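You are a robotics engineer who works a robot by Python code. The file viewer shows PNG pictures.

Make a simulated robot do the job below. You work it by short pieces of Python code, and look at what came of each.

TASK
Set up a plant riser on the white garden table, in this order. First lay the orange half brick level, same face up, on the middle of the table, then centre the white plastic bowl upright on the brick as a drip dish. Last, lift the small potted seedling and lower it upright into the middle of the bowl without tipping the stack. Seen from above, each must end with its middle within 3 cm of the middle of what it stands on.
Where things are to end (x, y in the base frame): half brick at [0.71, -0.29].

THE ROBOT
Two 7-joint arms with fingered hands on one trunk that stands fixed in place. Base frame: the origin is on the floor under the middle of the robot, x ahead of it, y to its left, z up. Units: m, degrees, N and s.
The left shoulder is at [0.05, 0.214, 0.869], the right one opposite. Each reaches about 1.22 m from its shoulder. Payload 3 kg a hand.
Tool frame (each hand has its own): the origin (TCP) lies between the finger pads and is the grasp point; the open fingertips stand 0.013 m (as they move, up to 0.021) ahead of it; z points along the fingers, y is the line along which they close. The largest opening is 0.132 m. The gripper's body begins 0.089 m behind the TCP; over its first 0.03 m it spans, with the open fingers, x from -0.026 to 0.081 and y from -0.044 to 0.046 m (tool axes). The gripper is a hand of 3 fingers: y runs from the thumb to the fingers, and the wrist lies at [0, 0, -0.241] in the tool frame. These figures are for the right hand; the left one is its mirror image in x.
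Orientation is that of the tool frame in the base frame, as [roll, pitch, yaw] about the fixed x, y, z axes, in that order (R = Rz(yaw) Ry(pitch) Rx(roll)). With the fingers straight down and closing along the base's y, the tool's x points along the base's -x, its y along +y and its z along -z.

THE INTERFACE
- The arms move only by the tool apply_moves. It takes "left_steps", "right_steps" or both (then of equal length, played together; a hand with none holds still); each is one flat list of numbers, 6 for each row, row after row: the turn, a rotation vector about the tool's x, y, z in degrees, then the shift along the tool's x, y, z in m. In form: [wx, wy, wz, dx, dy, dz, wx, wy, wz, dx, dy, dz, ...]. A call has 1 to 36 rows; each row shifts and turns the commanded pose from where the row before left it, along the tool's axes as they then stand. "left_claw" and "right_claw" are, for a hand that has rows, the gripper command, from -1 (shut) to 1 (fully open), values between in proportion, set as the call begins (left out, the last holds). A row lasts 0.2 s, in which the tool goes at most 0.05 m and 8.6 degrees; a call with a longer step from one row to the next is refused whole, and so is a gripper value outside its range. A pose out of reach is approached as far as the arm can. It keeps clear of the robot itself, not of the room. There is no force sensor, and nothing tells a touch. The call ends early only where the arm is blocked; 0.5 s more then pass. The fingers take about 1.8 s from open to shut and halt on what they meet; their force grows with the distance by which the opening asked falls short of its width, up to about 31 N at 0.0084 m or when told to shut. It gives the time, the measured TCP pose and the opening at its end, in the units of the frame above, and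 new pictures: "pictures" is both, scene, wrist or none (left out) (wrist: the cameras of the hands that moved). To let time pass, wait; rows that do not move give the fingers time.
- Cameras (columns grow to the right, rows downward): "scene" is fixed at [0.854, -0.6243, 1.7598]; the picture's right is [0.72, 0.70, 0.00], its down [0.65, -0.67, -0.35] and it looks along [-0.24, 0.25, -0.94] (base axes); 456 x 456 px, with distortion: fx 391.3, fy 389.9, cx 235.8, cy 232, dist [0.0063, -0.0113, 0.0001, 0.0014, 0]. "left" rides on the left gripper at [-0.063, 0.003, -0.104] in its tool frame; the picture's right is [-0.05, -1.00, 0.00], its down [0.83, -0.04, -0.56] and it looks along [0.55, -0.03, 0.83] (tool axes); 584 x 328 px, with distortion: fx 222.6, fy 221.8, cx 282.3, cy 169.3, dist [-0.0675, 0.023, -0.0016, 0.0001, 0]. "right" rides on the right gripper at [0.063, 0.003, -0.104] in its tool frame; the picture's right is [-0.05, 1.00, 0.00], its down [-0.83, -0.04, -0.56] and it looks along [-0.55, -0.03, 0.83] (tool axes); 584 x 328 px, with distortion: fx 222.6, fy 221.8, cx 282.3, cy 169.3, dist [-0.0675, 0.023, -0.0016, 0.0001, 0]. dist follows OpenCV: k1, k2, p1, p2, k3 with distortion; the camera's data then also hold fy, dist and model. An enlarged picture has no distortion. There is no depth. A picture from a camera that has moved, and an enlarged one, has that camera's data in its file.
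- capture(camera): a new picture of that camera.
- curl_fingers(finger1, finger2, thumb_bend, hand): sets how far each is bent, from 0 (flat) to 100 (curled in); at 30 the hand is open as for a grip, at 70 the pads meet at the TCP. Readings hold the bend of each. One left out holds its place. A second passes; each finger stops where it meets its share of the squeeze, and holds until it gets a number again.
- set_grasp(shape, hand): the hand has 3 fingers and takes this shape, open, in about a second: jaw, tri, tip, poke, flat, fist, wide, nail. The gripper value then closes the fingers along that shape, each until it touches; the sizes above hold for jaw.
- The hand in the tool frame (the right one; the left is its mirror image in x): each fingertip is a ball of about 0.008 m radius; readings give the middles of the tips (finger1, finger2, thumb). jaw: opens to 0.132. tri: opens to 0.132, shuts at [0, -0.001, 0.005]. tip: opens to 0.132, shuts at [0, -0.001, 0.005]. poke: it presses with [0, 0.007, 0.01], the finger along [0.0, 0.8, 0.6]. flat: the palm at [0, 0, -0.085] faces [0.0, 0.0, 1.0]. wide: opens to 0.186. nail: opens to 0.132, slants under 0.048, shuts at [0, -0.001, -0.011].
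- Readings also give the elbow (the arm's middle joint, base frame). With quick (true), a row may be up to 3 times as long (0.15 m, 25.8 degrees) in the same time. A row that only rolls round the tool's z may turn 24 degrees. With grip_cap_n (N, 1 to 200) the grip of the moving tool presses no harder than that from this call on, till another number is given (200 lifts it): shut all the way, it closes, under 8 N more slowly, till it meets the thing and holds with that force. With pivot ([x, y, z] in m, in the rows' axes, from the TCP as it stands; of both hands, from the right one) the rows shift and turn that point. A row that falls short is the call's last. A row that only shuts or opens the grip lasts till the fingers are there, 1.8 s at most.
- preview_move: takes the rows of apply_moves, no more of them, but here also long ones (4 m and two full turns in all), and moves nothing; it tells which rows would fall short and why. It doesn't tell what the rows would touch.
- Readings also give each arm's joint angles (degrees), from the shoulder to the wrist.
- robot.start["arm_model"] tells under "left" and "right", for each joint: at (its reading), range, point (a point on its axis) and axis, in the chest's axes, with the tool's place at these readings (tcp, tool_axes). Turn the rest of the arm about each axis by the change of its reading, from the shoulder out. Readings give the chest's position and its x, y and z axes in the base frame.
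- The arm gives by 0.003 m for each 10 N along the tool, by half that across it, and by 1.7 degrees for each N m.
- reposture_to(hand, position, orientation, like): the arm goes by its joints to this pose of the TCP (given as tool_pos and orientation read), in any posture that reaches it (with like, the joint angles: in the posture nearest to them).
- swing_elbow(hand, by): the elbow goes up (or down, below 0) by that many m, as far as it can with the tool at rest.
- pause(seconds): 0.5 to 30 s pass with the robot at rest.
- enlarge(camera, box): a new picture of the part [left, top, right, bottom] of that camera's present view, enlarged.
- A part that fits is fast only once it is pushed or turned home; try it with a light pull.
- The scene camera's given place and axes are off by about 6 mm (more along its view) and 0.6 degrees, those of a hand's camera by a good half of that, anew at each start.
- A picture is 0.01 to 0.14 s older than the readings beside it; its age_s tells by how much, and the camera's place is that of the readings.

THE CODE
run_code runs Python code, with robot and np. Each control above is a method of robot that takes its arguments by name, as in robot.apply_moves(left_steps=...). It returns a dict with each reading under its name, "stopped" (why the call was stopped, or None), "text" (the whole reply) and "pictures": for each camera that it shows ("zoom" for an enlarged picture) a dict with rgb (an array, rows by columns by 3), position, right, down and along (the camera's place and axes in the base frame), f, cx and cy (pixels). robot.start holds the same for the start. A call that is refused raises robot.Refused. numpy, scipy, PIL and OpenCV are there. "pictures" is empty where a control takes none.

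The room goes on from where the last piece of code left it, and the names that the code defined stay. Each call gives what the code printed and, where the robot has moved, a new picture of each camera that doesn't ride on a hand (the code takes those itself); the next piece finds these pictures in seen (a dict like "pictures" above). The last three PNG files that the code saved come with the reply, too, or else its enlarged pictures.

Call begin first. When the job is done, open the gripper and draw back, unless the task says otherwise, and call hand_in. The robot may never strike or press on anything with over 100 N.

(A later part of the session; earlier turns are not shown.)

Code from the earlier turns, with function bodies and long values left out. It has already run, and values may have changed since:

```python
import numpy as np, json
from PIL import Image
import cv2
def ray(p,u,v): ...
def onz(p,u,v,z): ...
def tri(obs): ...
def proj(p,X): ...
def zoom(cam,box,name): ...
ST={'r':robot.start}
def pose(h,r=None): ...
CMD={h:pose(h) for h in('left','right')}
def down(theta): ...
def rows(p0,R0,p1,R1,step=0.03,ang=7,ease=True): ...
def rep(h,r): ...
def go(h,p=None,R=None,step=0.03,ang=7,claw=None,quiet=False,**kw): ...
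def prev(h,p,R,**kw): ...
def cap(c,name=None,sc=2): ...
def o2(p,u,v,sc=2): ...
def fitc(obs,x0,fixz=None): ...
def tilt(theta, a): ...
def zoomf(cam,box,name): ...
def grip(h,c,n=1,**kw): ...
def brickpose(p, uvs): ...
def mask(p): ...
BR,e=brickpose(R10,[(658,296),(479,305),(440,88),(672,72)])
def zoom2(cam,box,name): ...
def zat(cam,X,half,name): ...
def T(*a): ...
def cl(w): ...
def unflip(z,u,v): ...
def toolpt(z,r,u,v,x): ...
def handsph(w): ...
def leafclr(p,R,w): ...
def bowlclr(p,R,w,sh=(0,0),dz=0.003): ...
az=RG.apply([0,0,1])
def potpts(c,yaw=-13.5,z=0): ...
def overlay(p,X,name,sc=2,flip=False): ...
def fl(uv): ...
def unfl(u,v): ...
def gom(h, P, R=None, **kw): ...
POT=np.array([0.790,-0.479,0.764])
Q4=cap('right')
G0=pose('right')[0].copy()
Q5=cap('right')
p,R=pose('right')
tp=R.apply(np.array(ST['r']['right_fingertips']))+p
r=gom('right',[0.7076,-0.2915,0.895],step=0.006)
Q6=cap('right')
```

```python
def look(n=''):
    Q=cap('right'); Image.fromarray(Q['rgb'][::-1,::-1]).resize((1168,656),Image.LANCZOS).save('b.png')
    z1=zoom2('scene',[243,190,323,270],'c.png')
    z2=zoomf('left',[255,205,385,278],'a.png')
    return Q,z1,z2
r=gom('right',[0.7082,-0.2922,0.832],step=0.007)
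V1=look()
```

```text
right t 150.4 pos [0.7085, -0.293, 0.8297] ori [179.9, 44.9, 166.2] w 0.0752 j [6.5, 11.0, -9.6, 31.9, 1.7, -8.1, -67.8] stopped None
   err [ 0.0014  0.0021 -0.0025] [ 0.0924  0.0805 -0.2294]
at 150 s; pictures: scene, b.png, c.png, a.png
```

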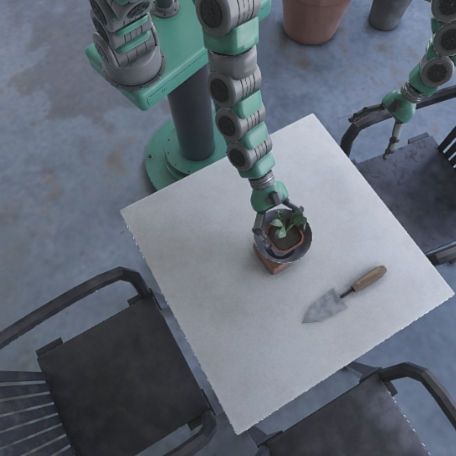

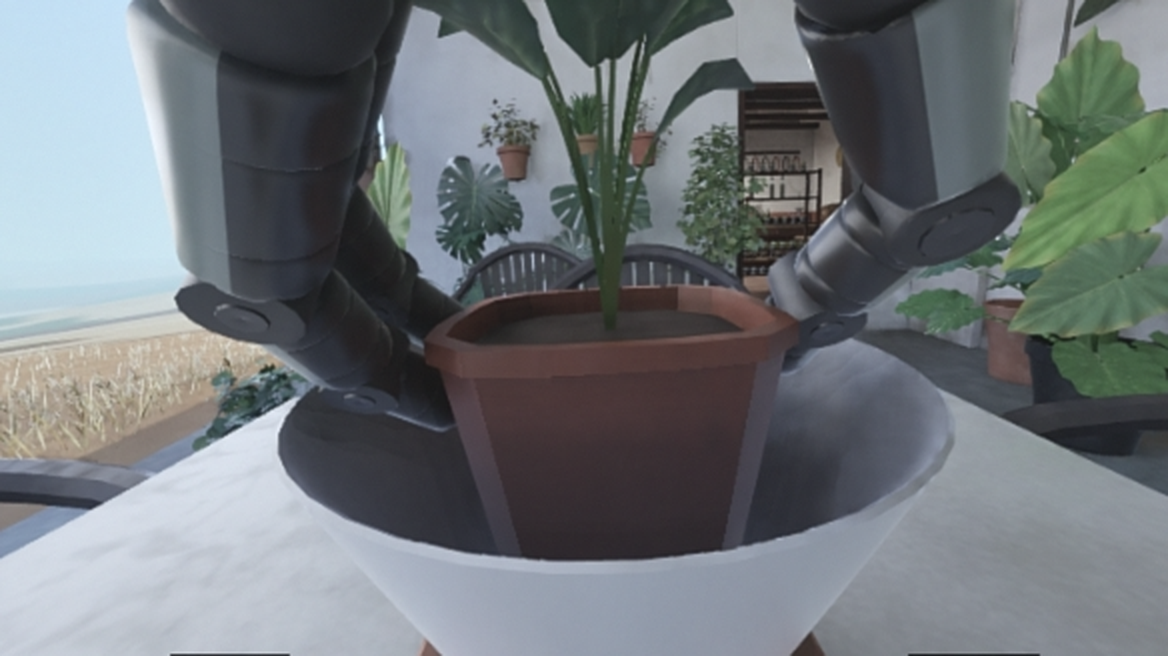

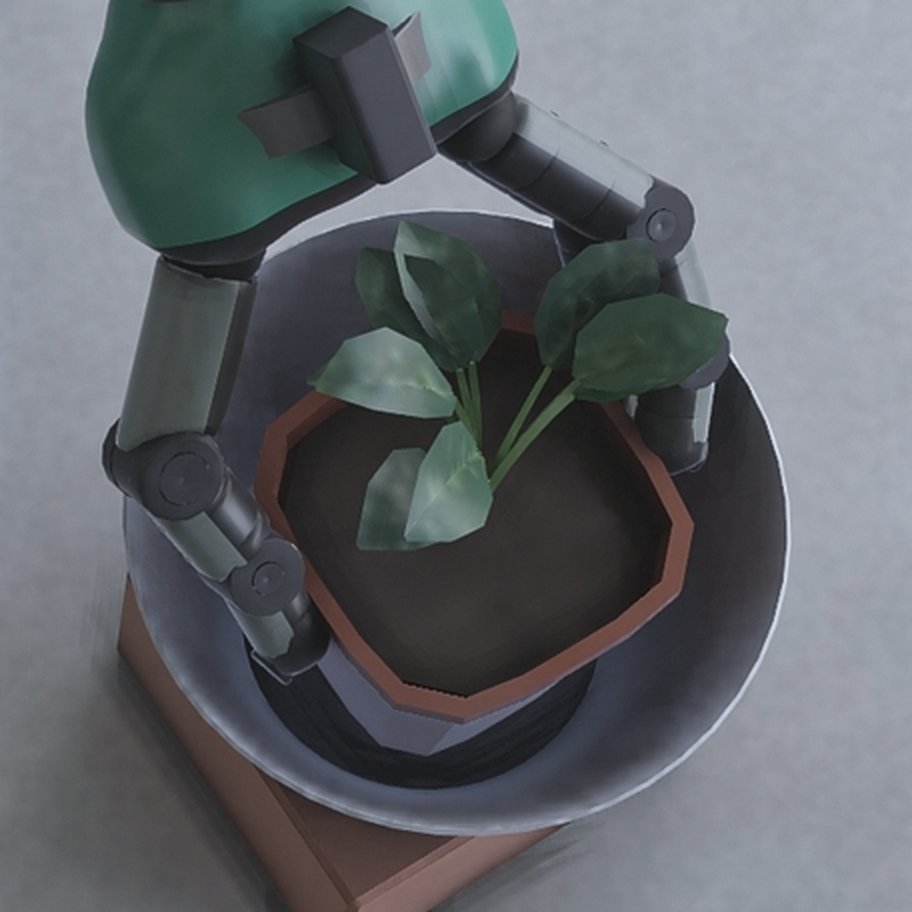

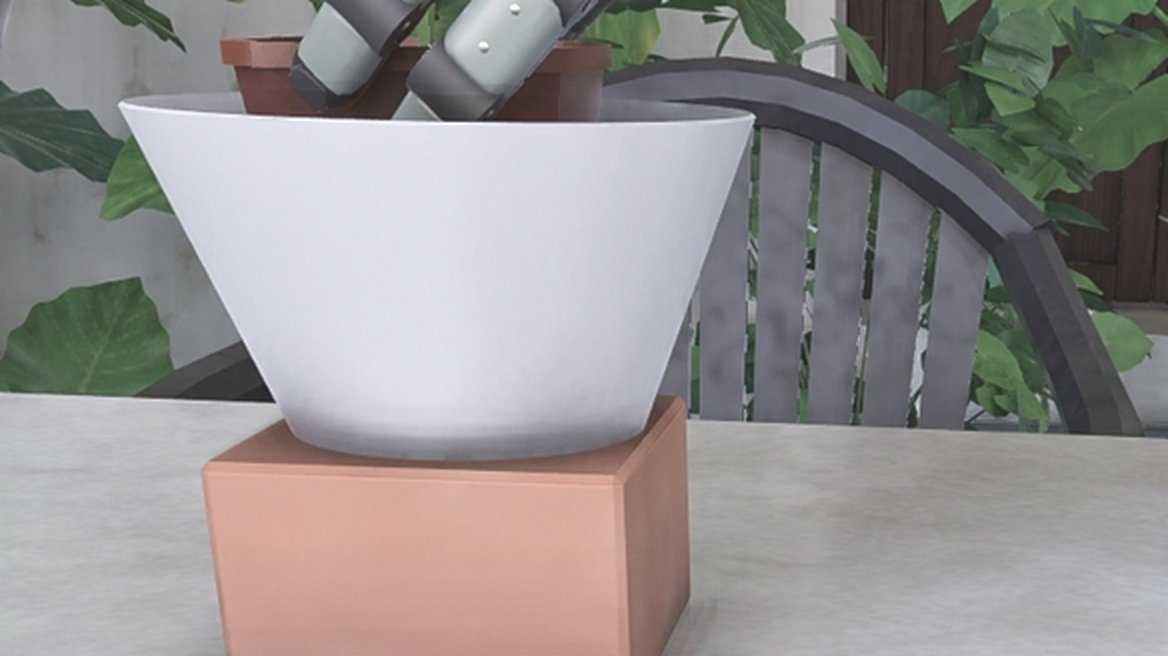

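```python
r=gom('right',[0.7072,-0.2945,0.821],step=0.0025)
V2=look()
```

```text
right t 151.9 pos [0.7084, -0.2937, 0.8231] ori [179.9, 44.9, 166.2] w 0.0752 j [6.7, 11.3, -9.8, 32.0, 1.9, -8.5, -67.6] stopped None
   err [ 0.0026  0.0029 -0.0004] [ 0.0924  0.0805 -0.2294]
at 152 s; pictures: scene, b.png, c.png, a.png
```

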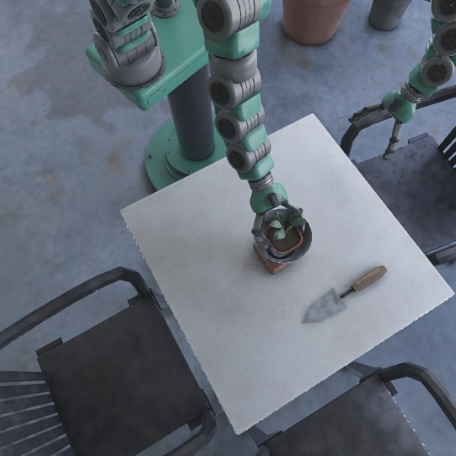

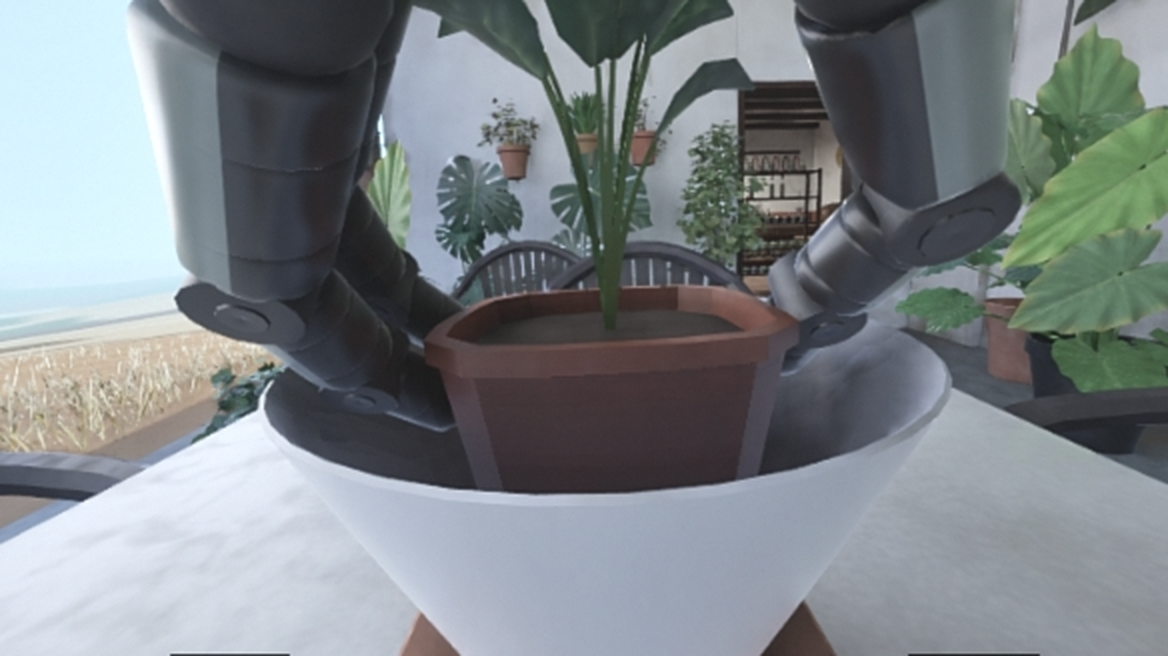

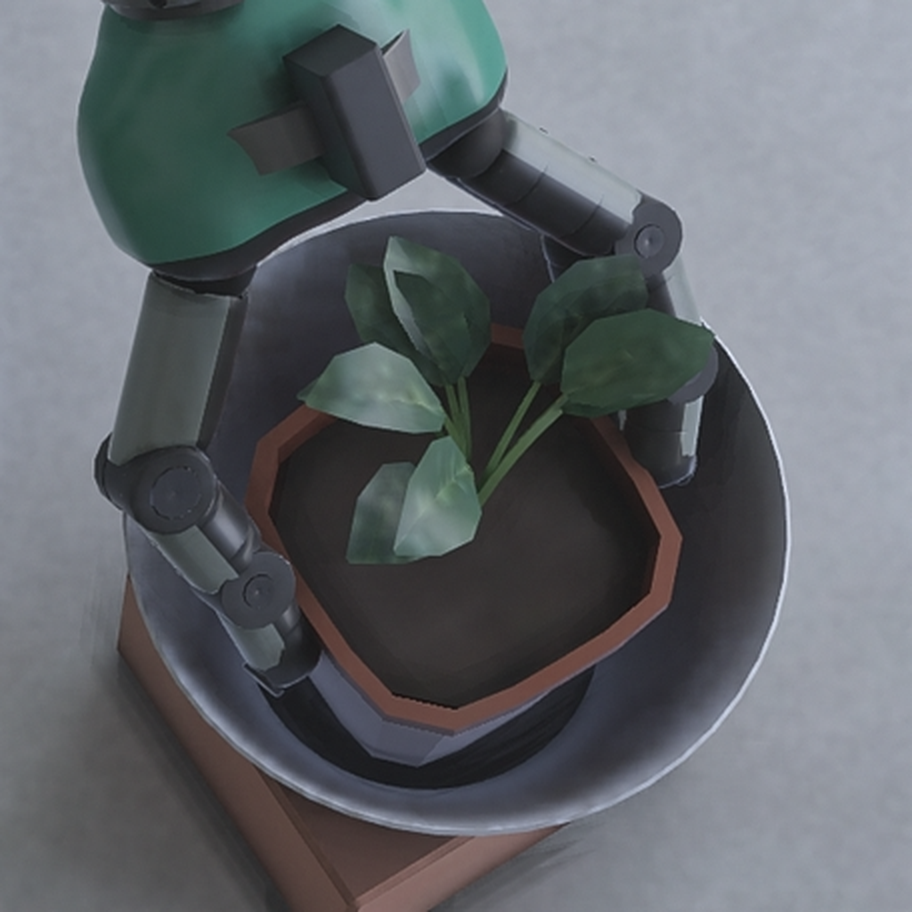

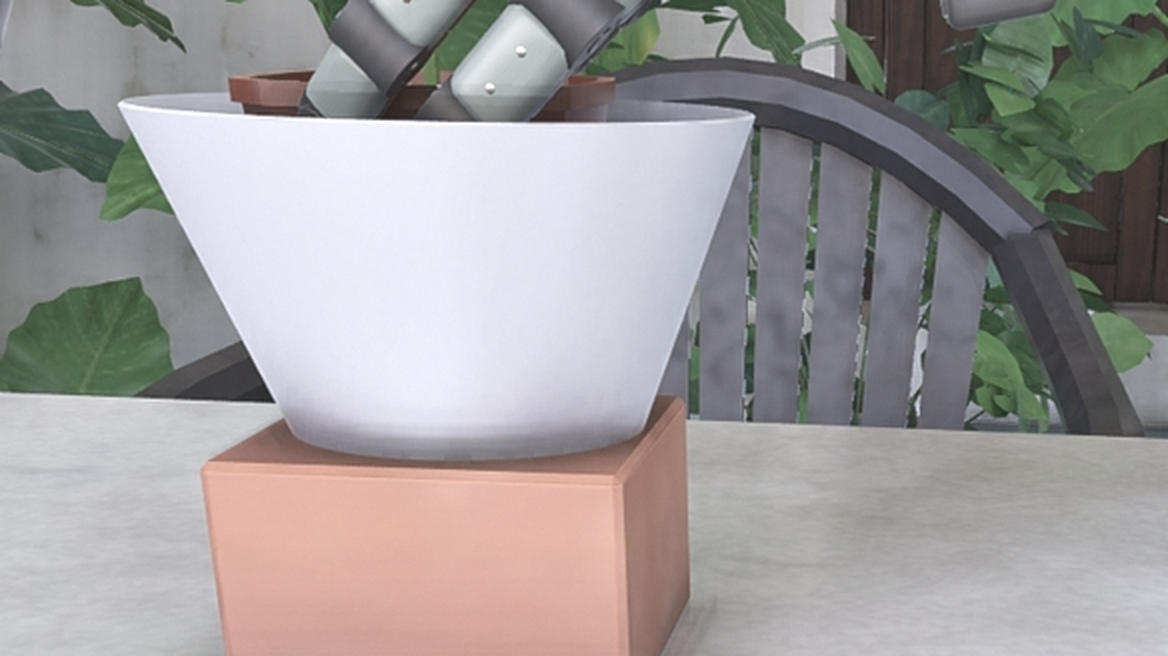

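```python
def potedge(z):
    a=z['rgb'][::-1,::-1].astype(float); red=(a[...,0]-a[...,1])
    col=red[:,122:142].mean(1)[10:80]
    return 10+np.argmax(col>15)
def shift(a,b,box):
    l,t,r_,b_=box
    A=cv2.cvtColor(a['rgb'],cv2.COLOR_RGB2GRAY).astype(np.float32);B=cv2.cvtColor(b['rgb'],cv2.COLOR_RGB2GRAY).astype(np.float32)
    m=cv2.matchTemplate(B[t-8:b_+8,l-8:r_+8],A[t:b_,l:r_],cv2.TM_CCOEFF_NORMED);y,x=np.unravel_index(m.argmax(),m.shape);return x-8,y-8,round(float(m.max()),2)
print(potedge(V1[2]),potedge(V2[2]))
for i in range(2):
    r=go('right',CMD['right'][0]+[0,0,-0.003],step=0.0015)
    r=robot.pause(seconds=0.5);ST['r']=r
    V3=look();print(r['right_tool_pos'],r['right_fingertips'],potedge(V3[2]),shift(V2[0],V3[0],(200,150,340,180)))
```

```text
19 37
right t 153.2 pos [0.7078, -0.2947, 0.821] ori [179.9, 44.9, 166.2] w 0.0751 j [6.7, 11.4, -9.8, 32.0, 2.0, -8.7, -67.5] stopped None
   err [0.002  0.0019 0.0005] [ 0.0924  0.0805 -0.2294]
[0.7077, -0.2948, 0.821] [[0.0121, 0.0434, 0.0044], [-0.0126, 0.0463, 0.005], [-0.0002, -0.0491, 0.0043]] 42 (np.int64(0), np.int64(0), 0.96)
right t 155.0 pos [0.7073, -0.2937, 0.8189] ori [179.6, 45.0, 166.0] w 0.0748 j [6.7, 11.5, -9.8, 32.0, 1.9, -8.8, -67.4] stopped None
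   err [0.0015 0.0029 0.0014] [ 0.2747 -0.0672 -0.2172]
[0.7073, -0.2937, 0.8189] [[0.0121, 0.0434, 0.0044], [-0.0126, 0.0463, 0.005], [-0.0002, -0.0491, 0.0043]] 43 (np.int64(1), np.int64(1), 0.95)
at 156 s; pictures: scene, b.png, c.png, a.png
```

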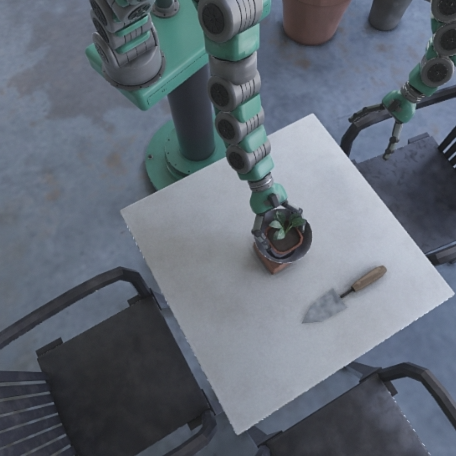

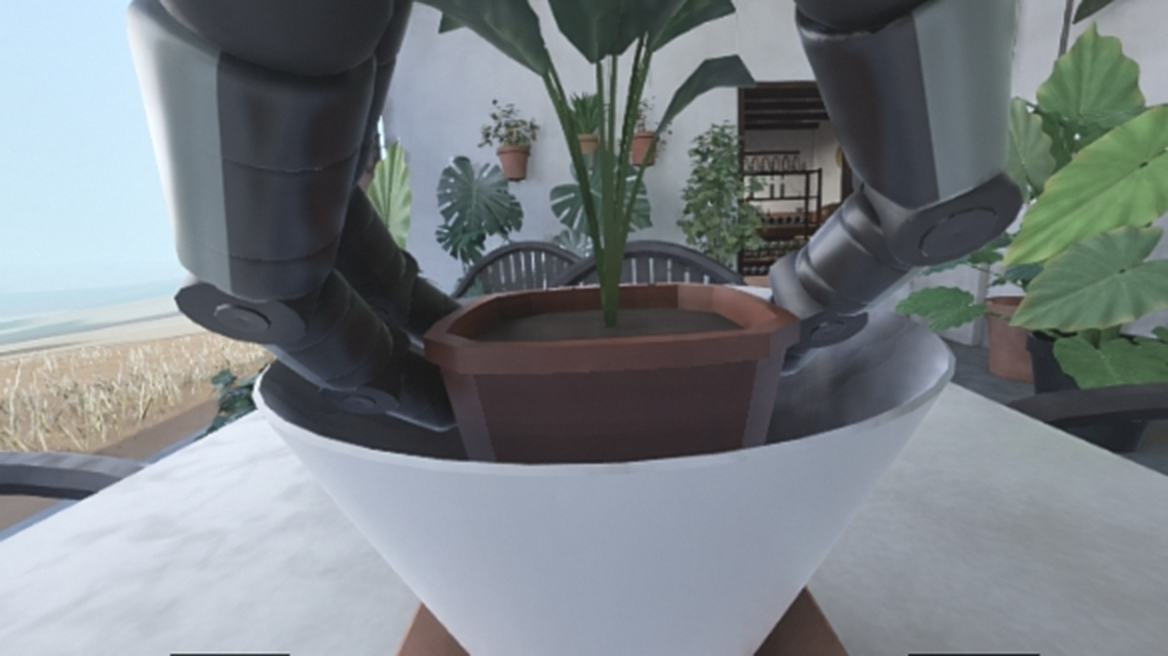

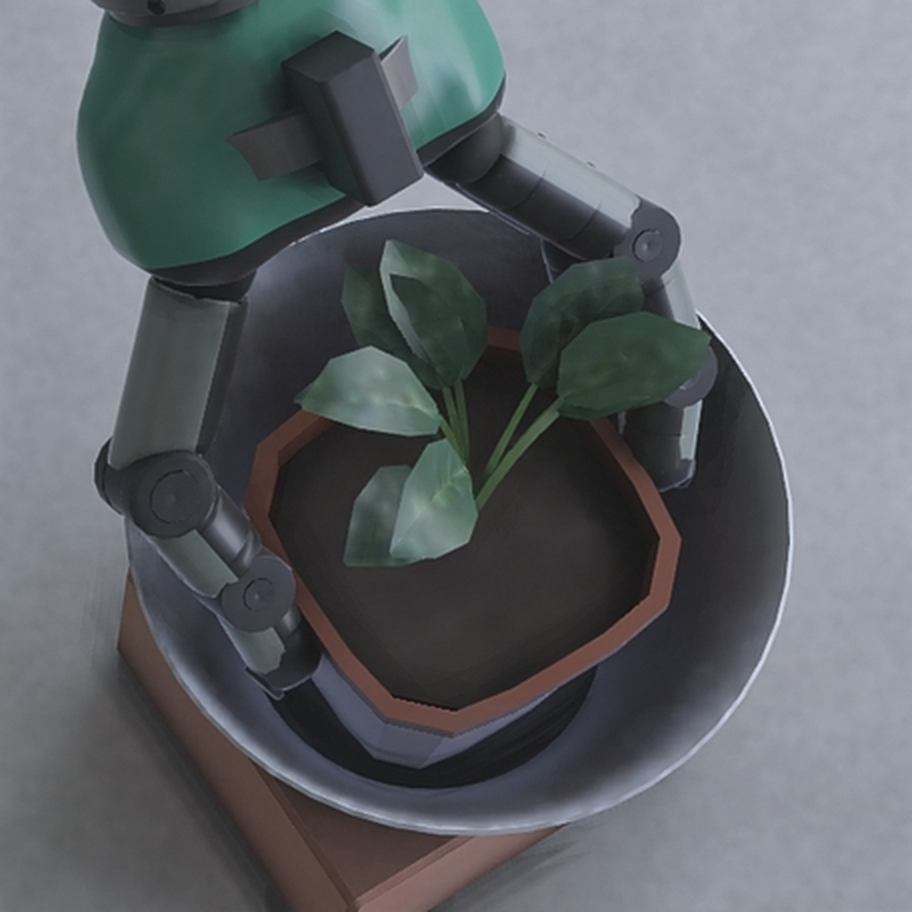

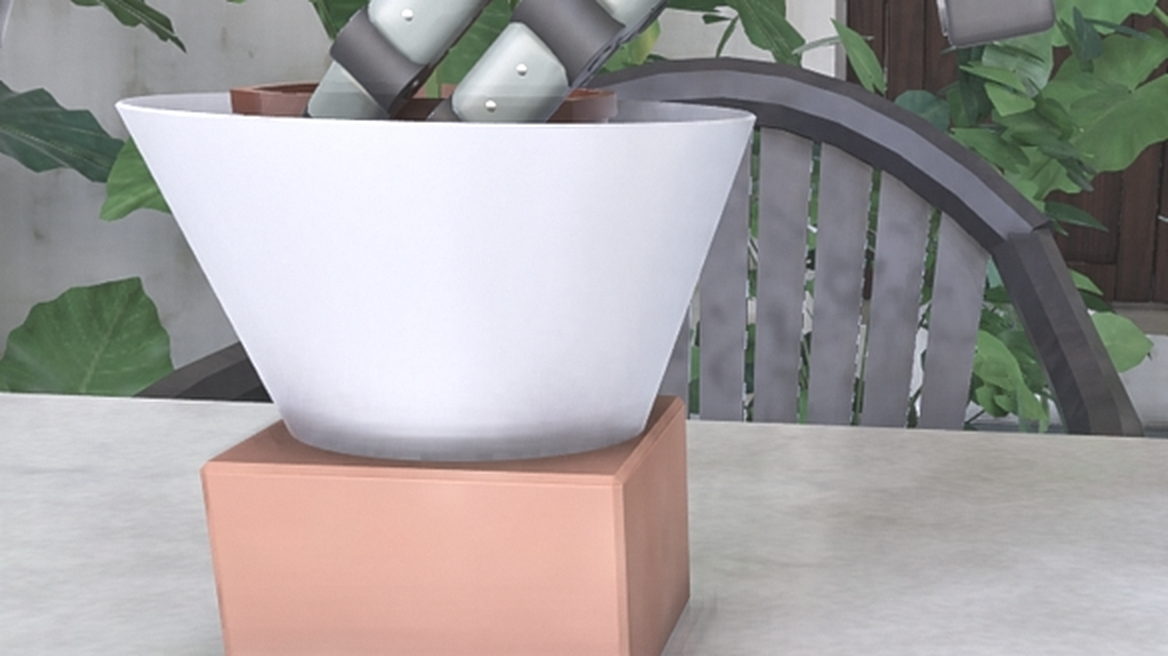

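```python
r=go('right',CMD['right'][0]+[0,0,0.002],step=0.001)
r=robot.curl_fingers(finger1=46,finger2=44,thumb_bend=42,hand='right');ST['r']=r
rep('right',r);print(r['right_fingertips'],r['right_bend'])
V4=look()
```

```text
right t 156.8 pos [0.7072, -0.2937, 0.819] ori [179.6, 45.0, 166.0] w 0.0748 j [6.7, 11.4, -9.8, 32.0, 1.9, -8.8, -67.4] stopped None
   err [ 0.0014  0.0029 -0.0005] [ 0.2747 -0.0672 -0.2172]
right t 158.1 pos [0.7081, -0.2944, 0.8167] ori [179.9, 44.8, 166.2] w 0.0863 j [6.7, 11.5, -9.9, 32.0, 2.0, -8.7, -67.4] stopped None
[[0.0117, 0.0471, 0.0057], [-0.0121, 0.0502, 0.0057], [0.0001, -0.0537, 0.0041]] [46.0, 44.0, 44.0]
at 158 s; pictures: scene, b.png, c.png, a.png
```

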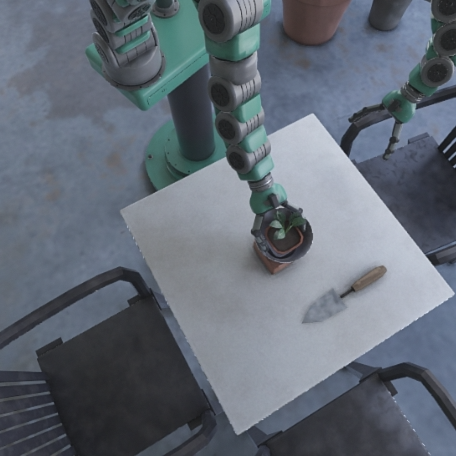

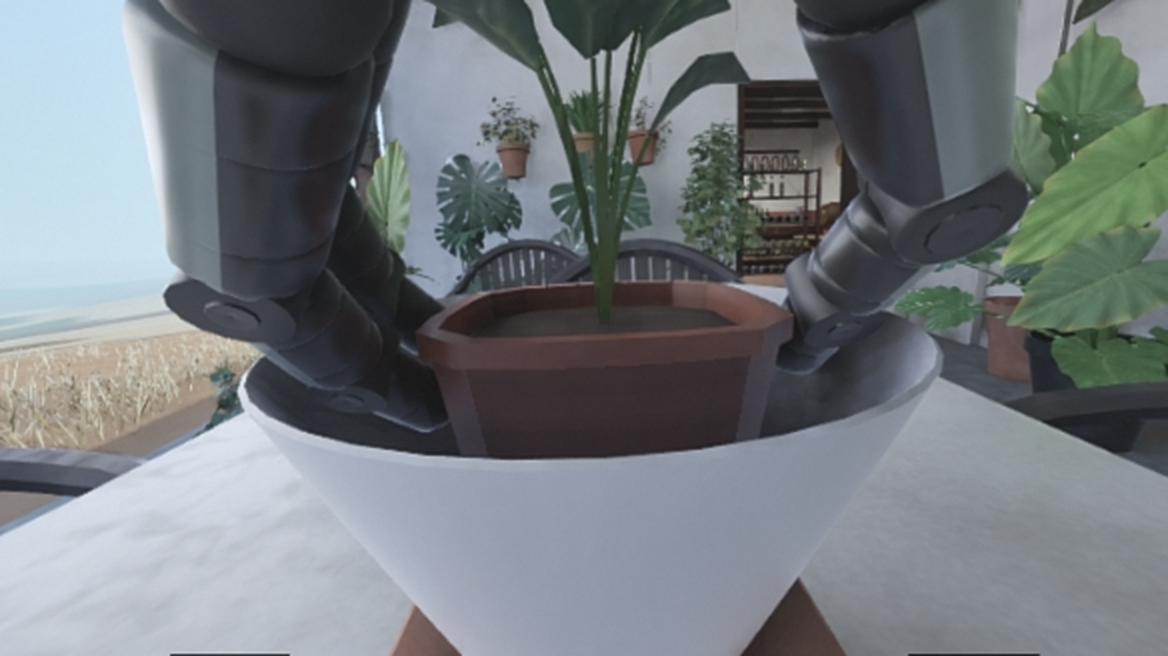

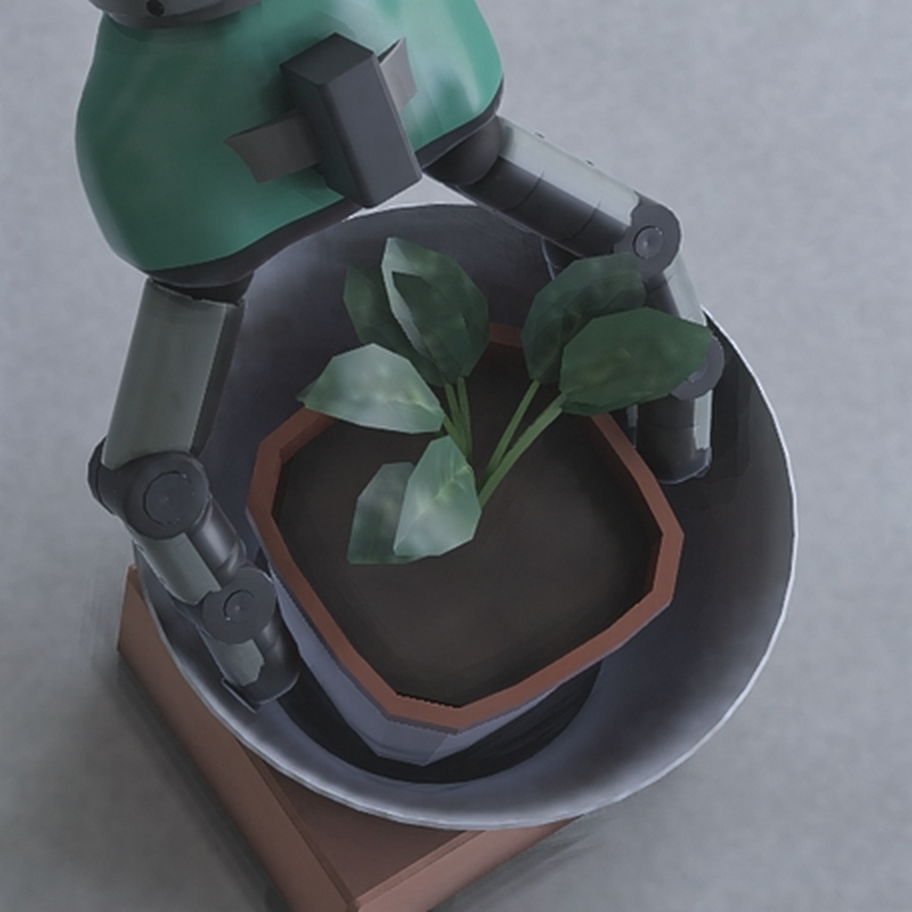

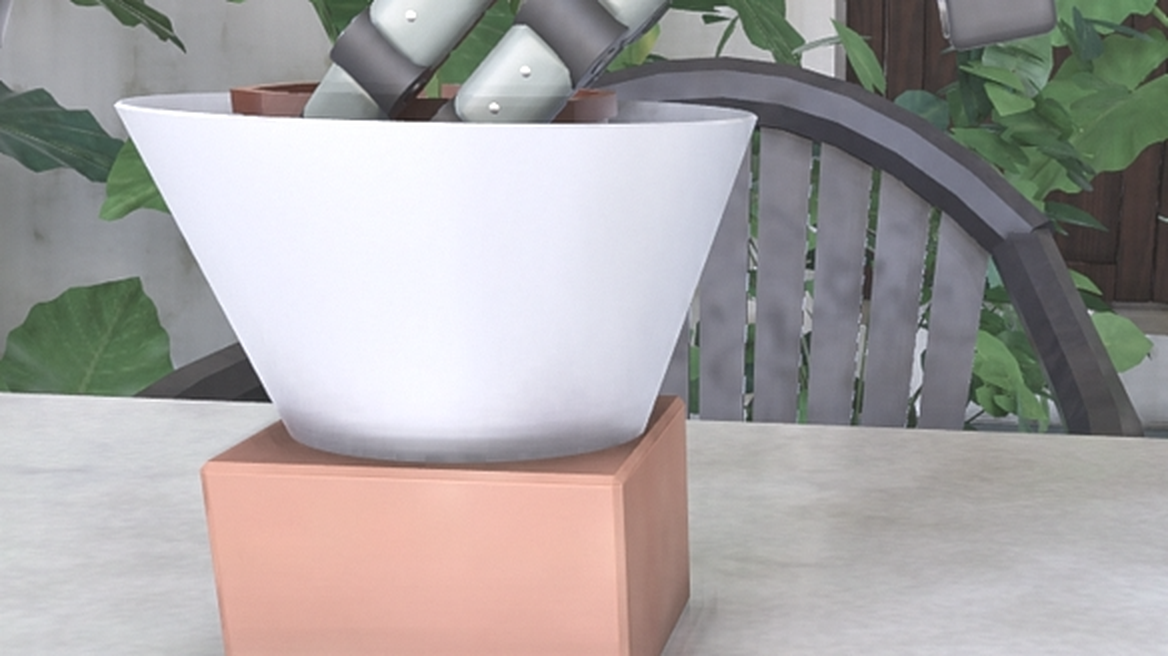

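```python
def curl(a,b,c):
    r=robot.curl_fingers(finger1=a,finger2=b,thumb_bend=c,hand='right');ST['r']=r
    print(r['right_fingertips'],r['right_bend'])
r=go('right',CMD['right'][0]+[0,0,0.006],step=0.002)
curl(44,43,40)
r=go('right',CMD['right'][0]+[0,0,0.006],step=0.002)
curl(42,41,39)
V5=look()
```

```text
right t 159.6 pos [0.7075, -0.2946, 0.823] ori [179.8, 44.8, 166.2] w 0.0888 j [6.6, 11.2, -9.8, 32.0, 1.7, -8.5, -67.3] stopped None
   err [ 0.0017  0.002  -0.0025] [ 0.1849  0.1609 -0.1588]
[[0.0124, 0.043, 0.007], [-0.0115, 0.0524, 0.0058], [-0.0004, -0.0632, 0.0033]] [49.0, 43.0, 41.0]
right t 162.5 pos [0.7073, -0.2948, 0.8307] ori [179.8, 44.9, 166.1] w 0.102 j [6.6, 10.9, -9.5, 32.0, 1.2, -8.2, -67.4] stopped None
   err [ 0.0015  0.0018 -0.0008] [ 0.1612  0.0636 -0.2587]
[[0.0117, 0.0511, 0.0074], [-0.0124, 0.056, 0.0056], [0.0002, -0.0688, 0.0007]] [44.0, 41.0, 39.0]
at 164 s; pictures: scene, b.png, c.png, a.png
```

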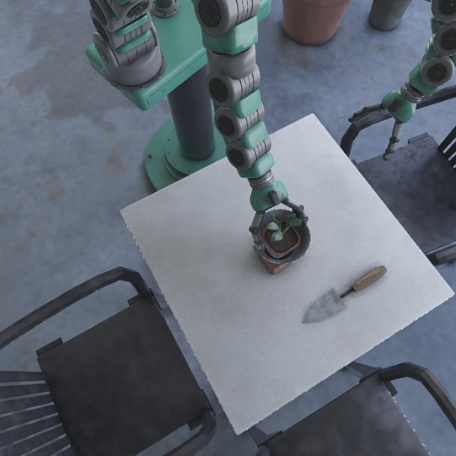

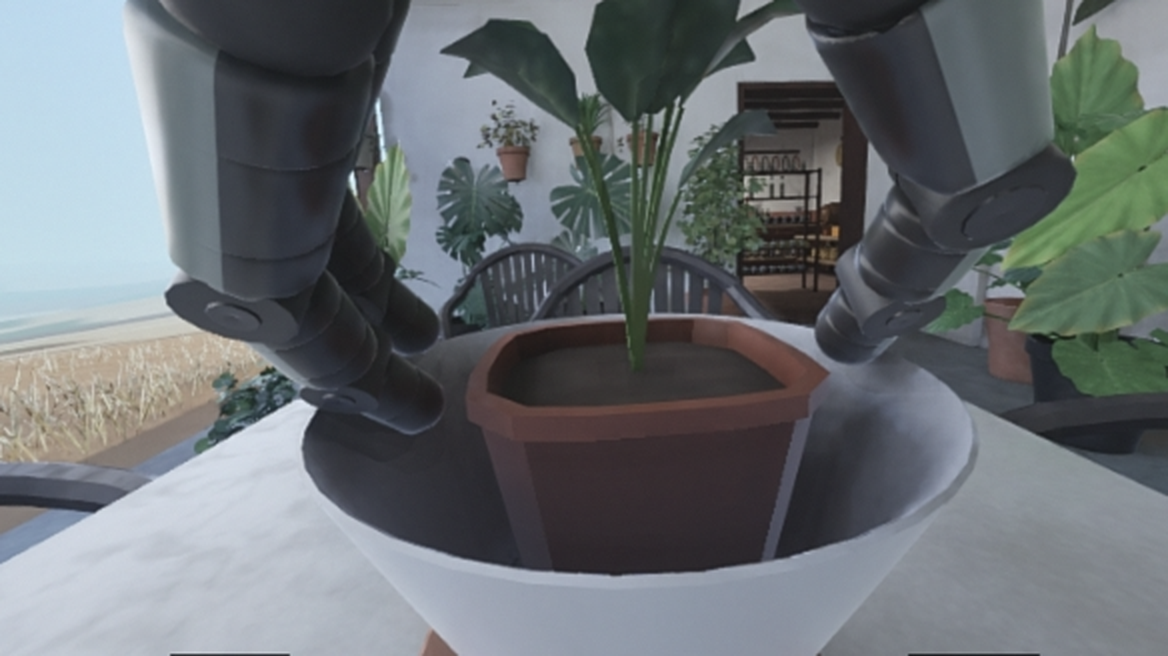

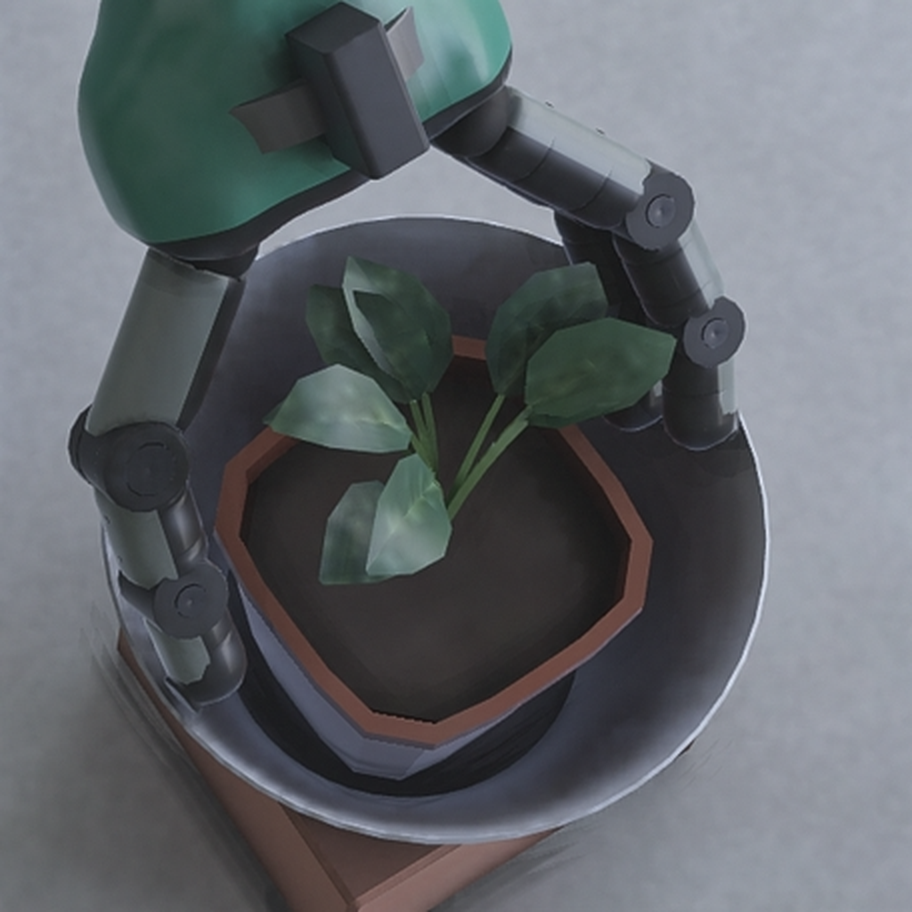

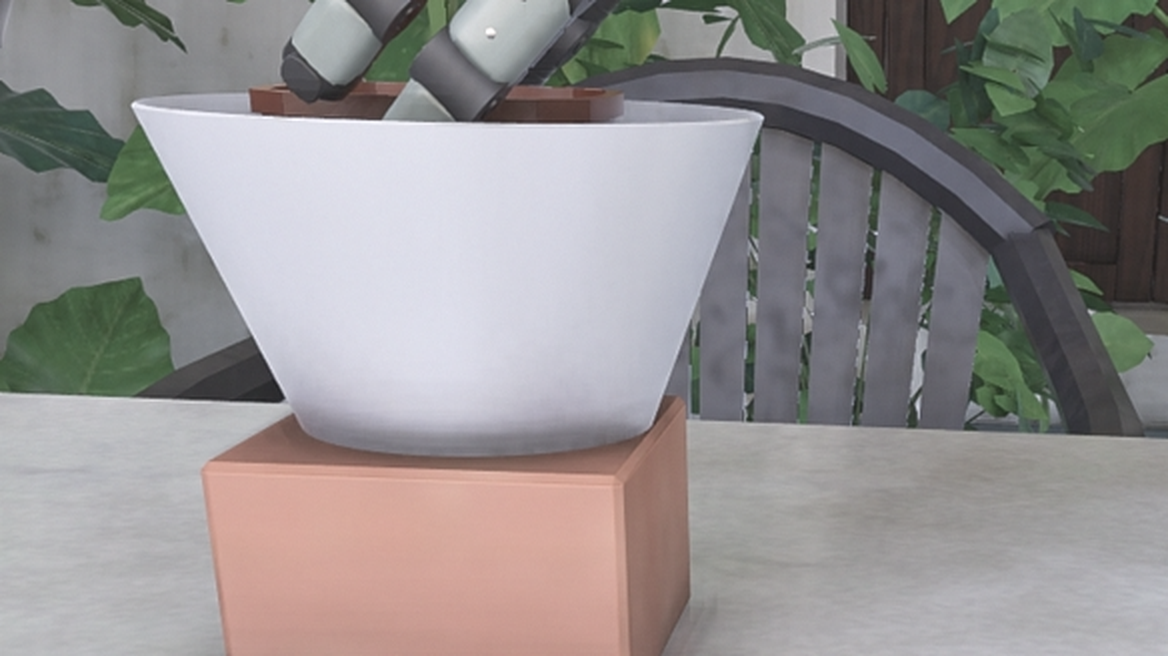

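```python
r=go('right',CMD['right'][0]+[0,0,0.018],step=0.003)
r=go('right',CMD['right'][0]-az*0.10,step=0.01)
r=grip('right',1,3,grip_cap_n=200)
V6=look()
```

```text
right t 165.8 pos [0.7068, -0.2947, 0.847] ori [179.9, 45.0, 166.3] w 0.101 j [6.7, 10.3, -9.2, 31.9, 0.2, -7.4, -67.5] stopped None
   err [ 0.001   0.0019 -0.0025] [ 0.0687 -0.0166 -0.1293]
right t 168.9 pos [0.639, -0.2779, 0.9193] ori [179.9, 45.0, 166.3] w 0.101 j [2.5, 5.0, -8.0, 34.9, -1.7, -6.1, -66.7] stopped None
   err [ 0.002   0.0022 -0.0009] [ 0.0687 -0.0166 -0.1293]
right t 170.3 pos [0.6391, -0.2779, 0.9191] ori [179.9, 45.0, 166.3] w 0.132 j [2.5, 5.0, -8.0, 34.9, -1.6, -6.1, -66.7] stopped None
   tips [[0.0125, 0.0742, 0.0049], [-0.0119, 0.0739, 0.0055], [0.0005, -0.0754, 0.0036]] bend [30.0, 30.0, 29.0]
at 170 s; pictures: scene, b.png, c.png, a.png
```

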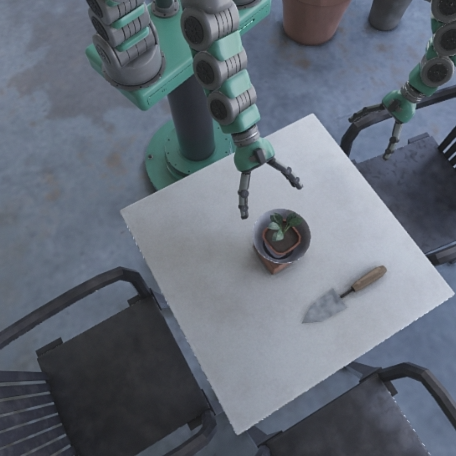

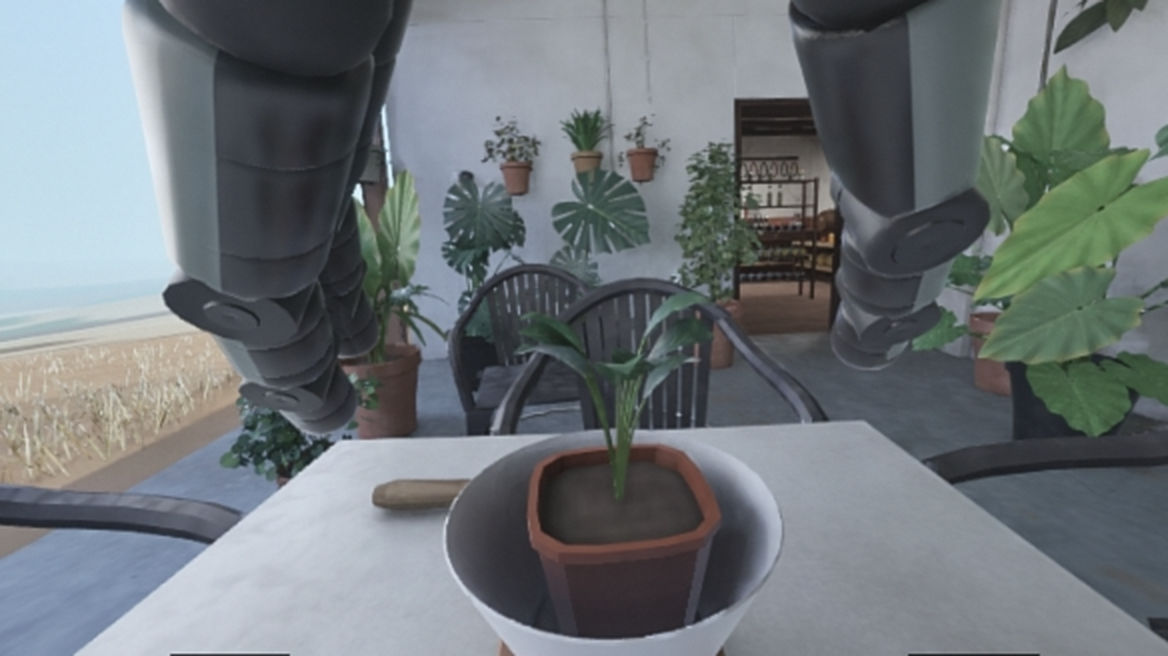

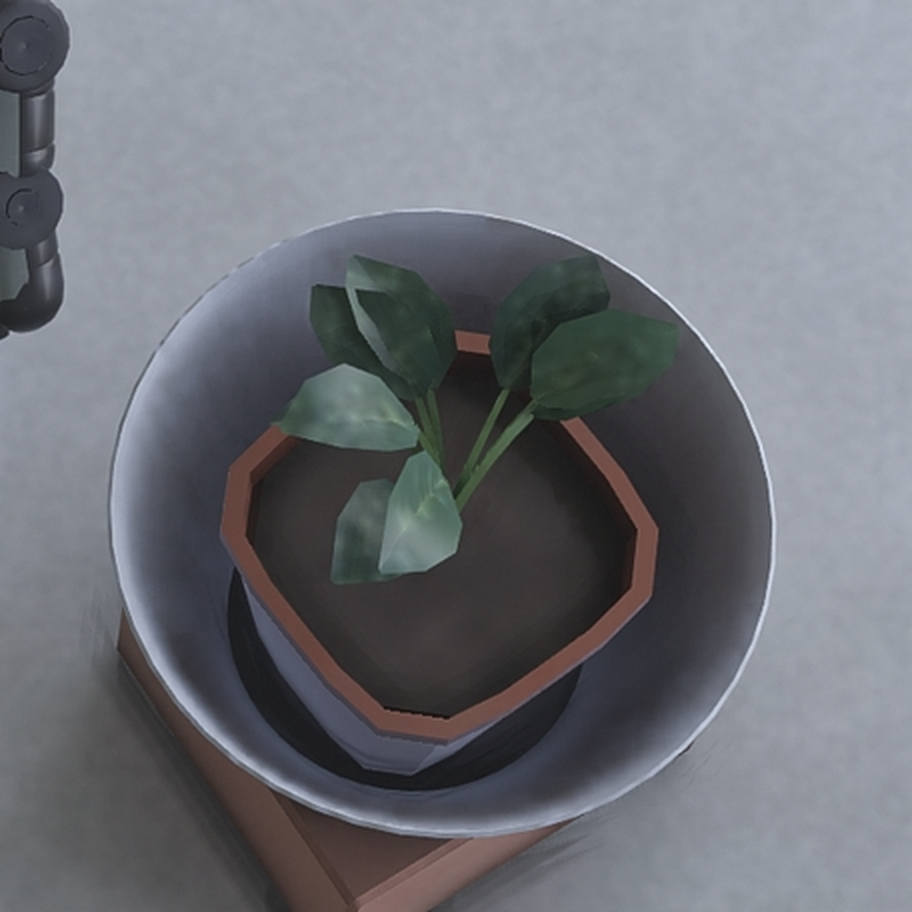

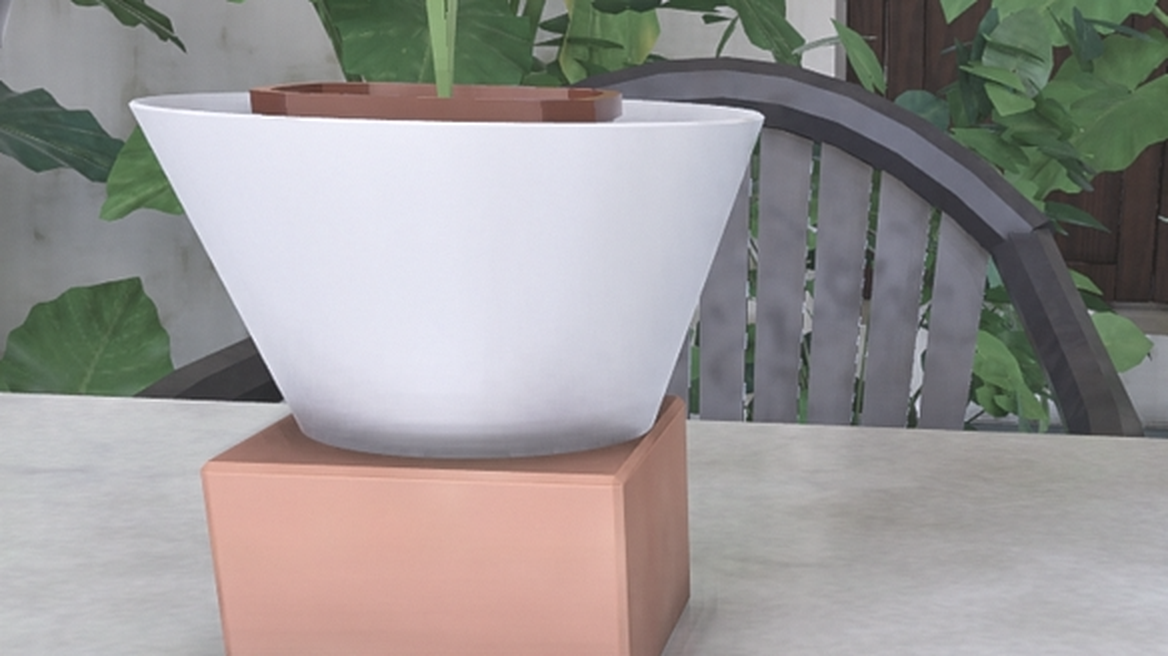

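```python
prev('right',[0.66,-0.285,1.0],down(76.5))
r=go('right',[0.635,-0.28,0.97],tilt(76.5,-25),step=0.02,ang=5)
r=go('right',[0.70,-0.29,1.0],down(76.5),step=0.02,ang=5)
E1=cap('right','e1.png')
E2=zat('right',[0.708,-0.293,0.825],62,'e2.png')
```

```text
every row is in reach
right fingertips at the last pose, as now bent (base frame): [[0.668, -0.208, 0.994], [0.691, -0.214, 0.992], [0.645, -0.356, 0.995]]
right t 172.4 pos [0.6371, -0.2794, 0.9682] ori [-179.8, 24.8, 166.7] w 0.132 j [3.9, 5.3, 0.2, 27.7, -9.2, 9.7, -73.5] stopped None
   err [ 0.0021  0.0006 -0.0018] [-0.1301  0.2366  0.1158]
right t 174.5 pos [0.703, -0.2881, 0.9966] ori [-179.9, -0.2, 166.3] w 0.132 j [1.3, 14.1, 3.5, 12.3, -5.4, 29.5, -82.2] stopped None
   err [ 0.003   0.0019 -0.0034] [-0.0502  0.2179 -0.1998]
at 175 s; pictures: scene, e1.png, e2.png
```

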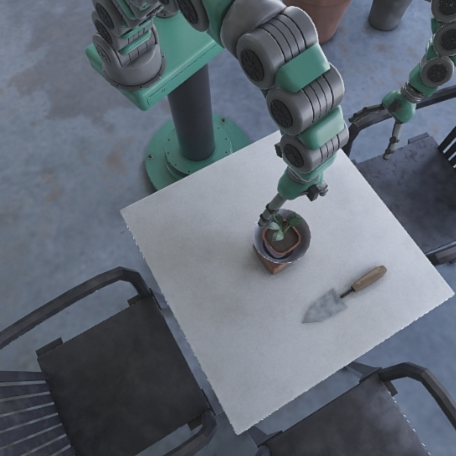

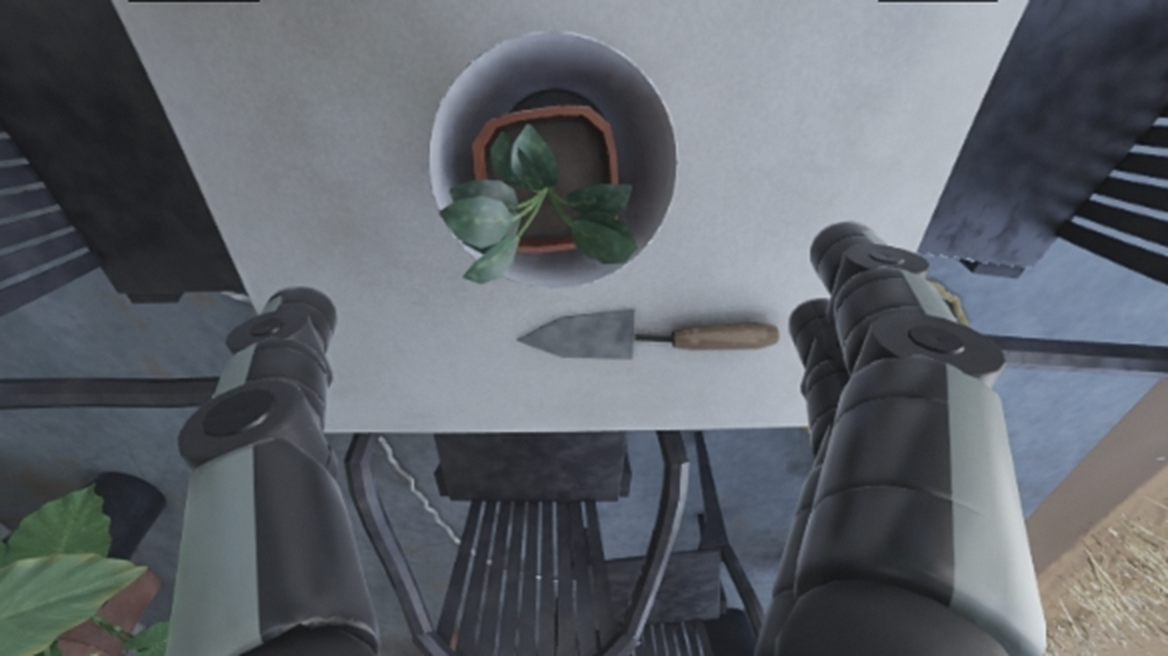

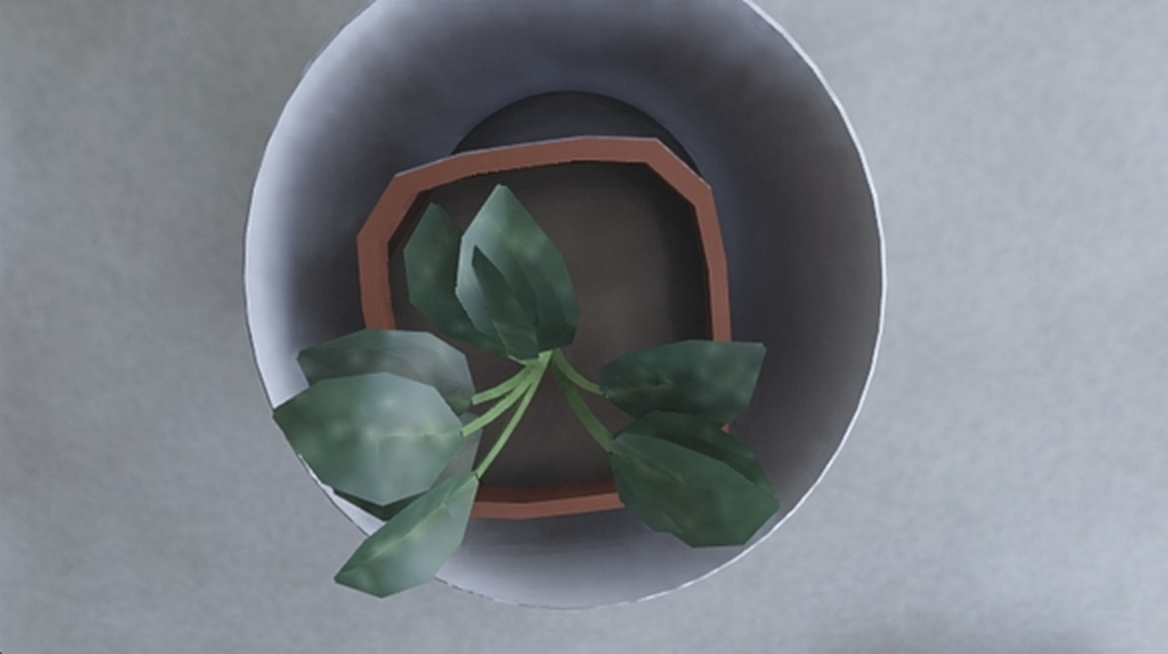

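```python
b=fitc([o2(E1,*a) for a in[(430,160),(678,160),(553,31),(556,288)]],[0.71,-0.29,0.825,0.074],0.825);print('bowl',b)
pc=onz(*o2(E2,550,350),0.823);pc2=np.mean([onz(*o2(E2,*a),0.829) for a in[(560,138),(530,518),(360,322),(732,320)]],0);print('pot',pc,pc2)
print('bowl-brick',np.linalg.norm(b[0][:2]-BR[:2]),'pot-bowl',np.linalg.norm(pc[:2]-b[0][:2]))
r=go('right',[0.66,-0.32,1.03],step=0.03)
r=go('right',[0.56,-0.58,1.03],down(65),step=0.04)
r=go('left',[0.64,0.17,0.90],step=0.03)
robot.pause(seconds=3)
Zf=zoom2('scene',[243,190,323,270],'c.png')
print(shift(V6[1],Zf,(60,110,380,420)))
Sf=cap('scene','s.png')
zat('left',[0.71,-0.29,0.80],50,'a.png'); im=Image.open('a.png').rotate(180); im.save('a.png')
```

```text
bowl (array([ 0.7034, -0.2965, -0.3038,  0.0744]), np.float64(0.00028786927881123414))
pot [ 0.7086 -0.3022  0.823 ] [ 0.7032 -0.3015  0.829 ]
bowl-brick 0.008299398310593117 pot-bowl 0.007688337806210934
right t 175.4 pos [0.6606, -0.3196, 1.0273] ori [-180.0, 0.2, 166.3] w 0.132 j [3.4, 11.8, 4.4, 14.1, -7.2, 29.3, -84.5] stopped None
   err [ 0.0006  0.0004 -0.0027] [-0.047  -0.1944 -0.2   ]
right t 177.8 pos [0.5633, -0.5774, 1.0299] ori [-179.8, -0.2, 154.7] w 0.132 j [18.1, 12.1, 11.5, 12.4, -18.5, 30.6, -97.4] stopped None
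   err [ 0.0033  0.0026 -0.0001] [-0.096   0.266  -0.2997]
left t 179.9 pos [0.6405, 0.1703, 0.9012] ori [180.0, -30.0, -105.0] w 0.132 j [10.0, 14.7, 0.6, 17.8, 26.3, 26.6, 146.1] stopped None
   err [0.0005 0.0003 0.0012] [0. 0. 0.]
(np.int64(0), np.int64(0), 1.0)
at 183 s; pictures: scene, c.png, s.png, a.png
```

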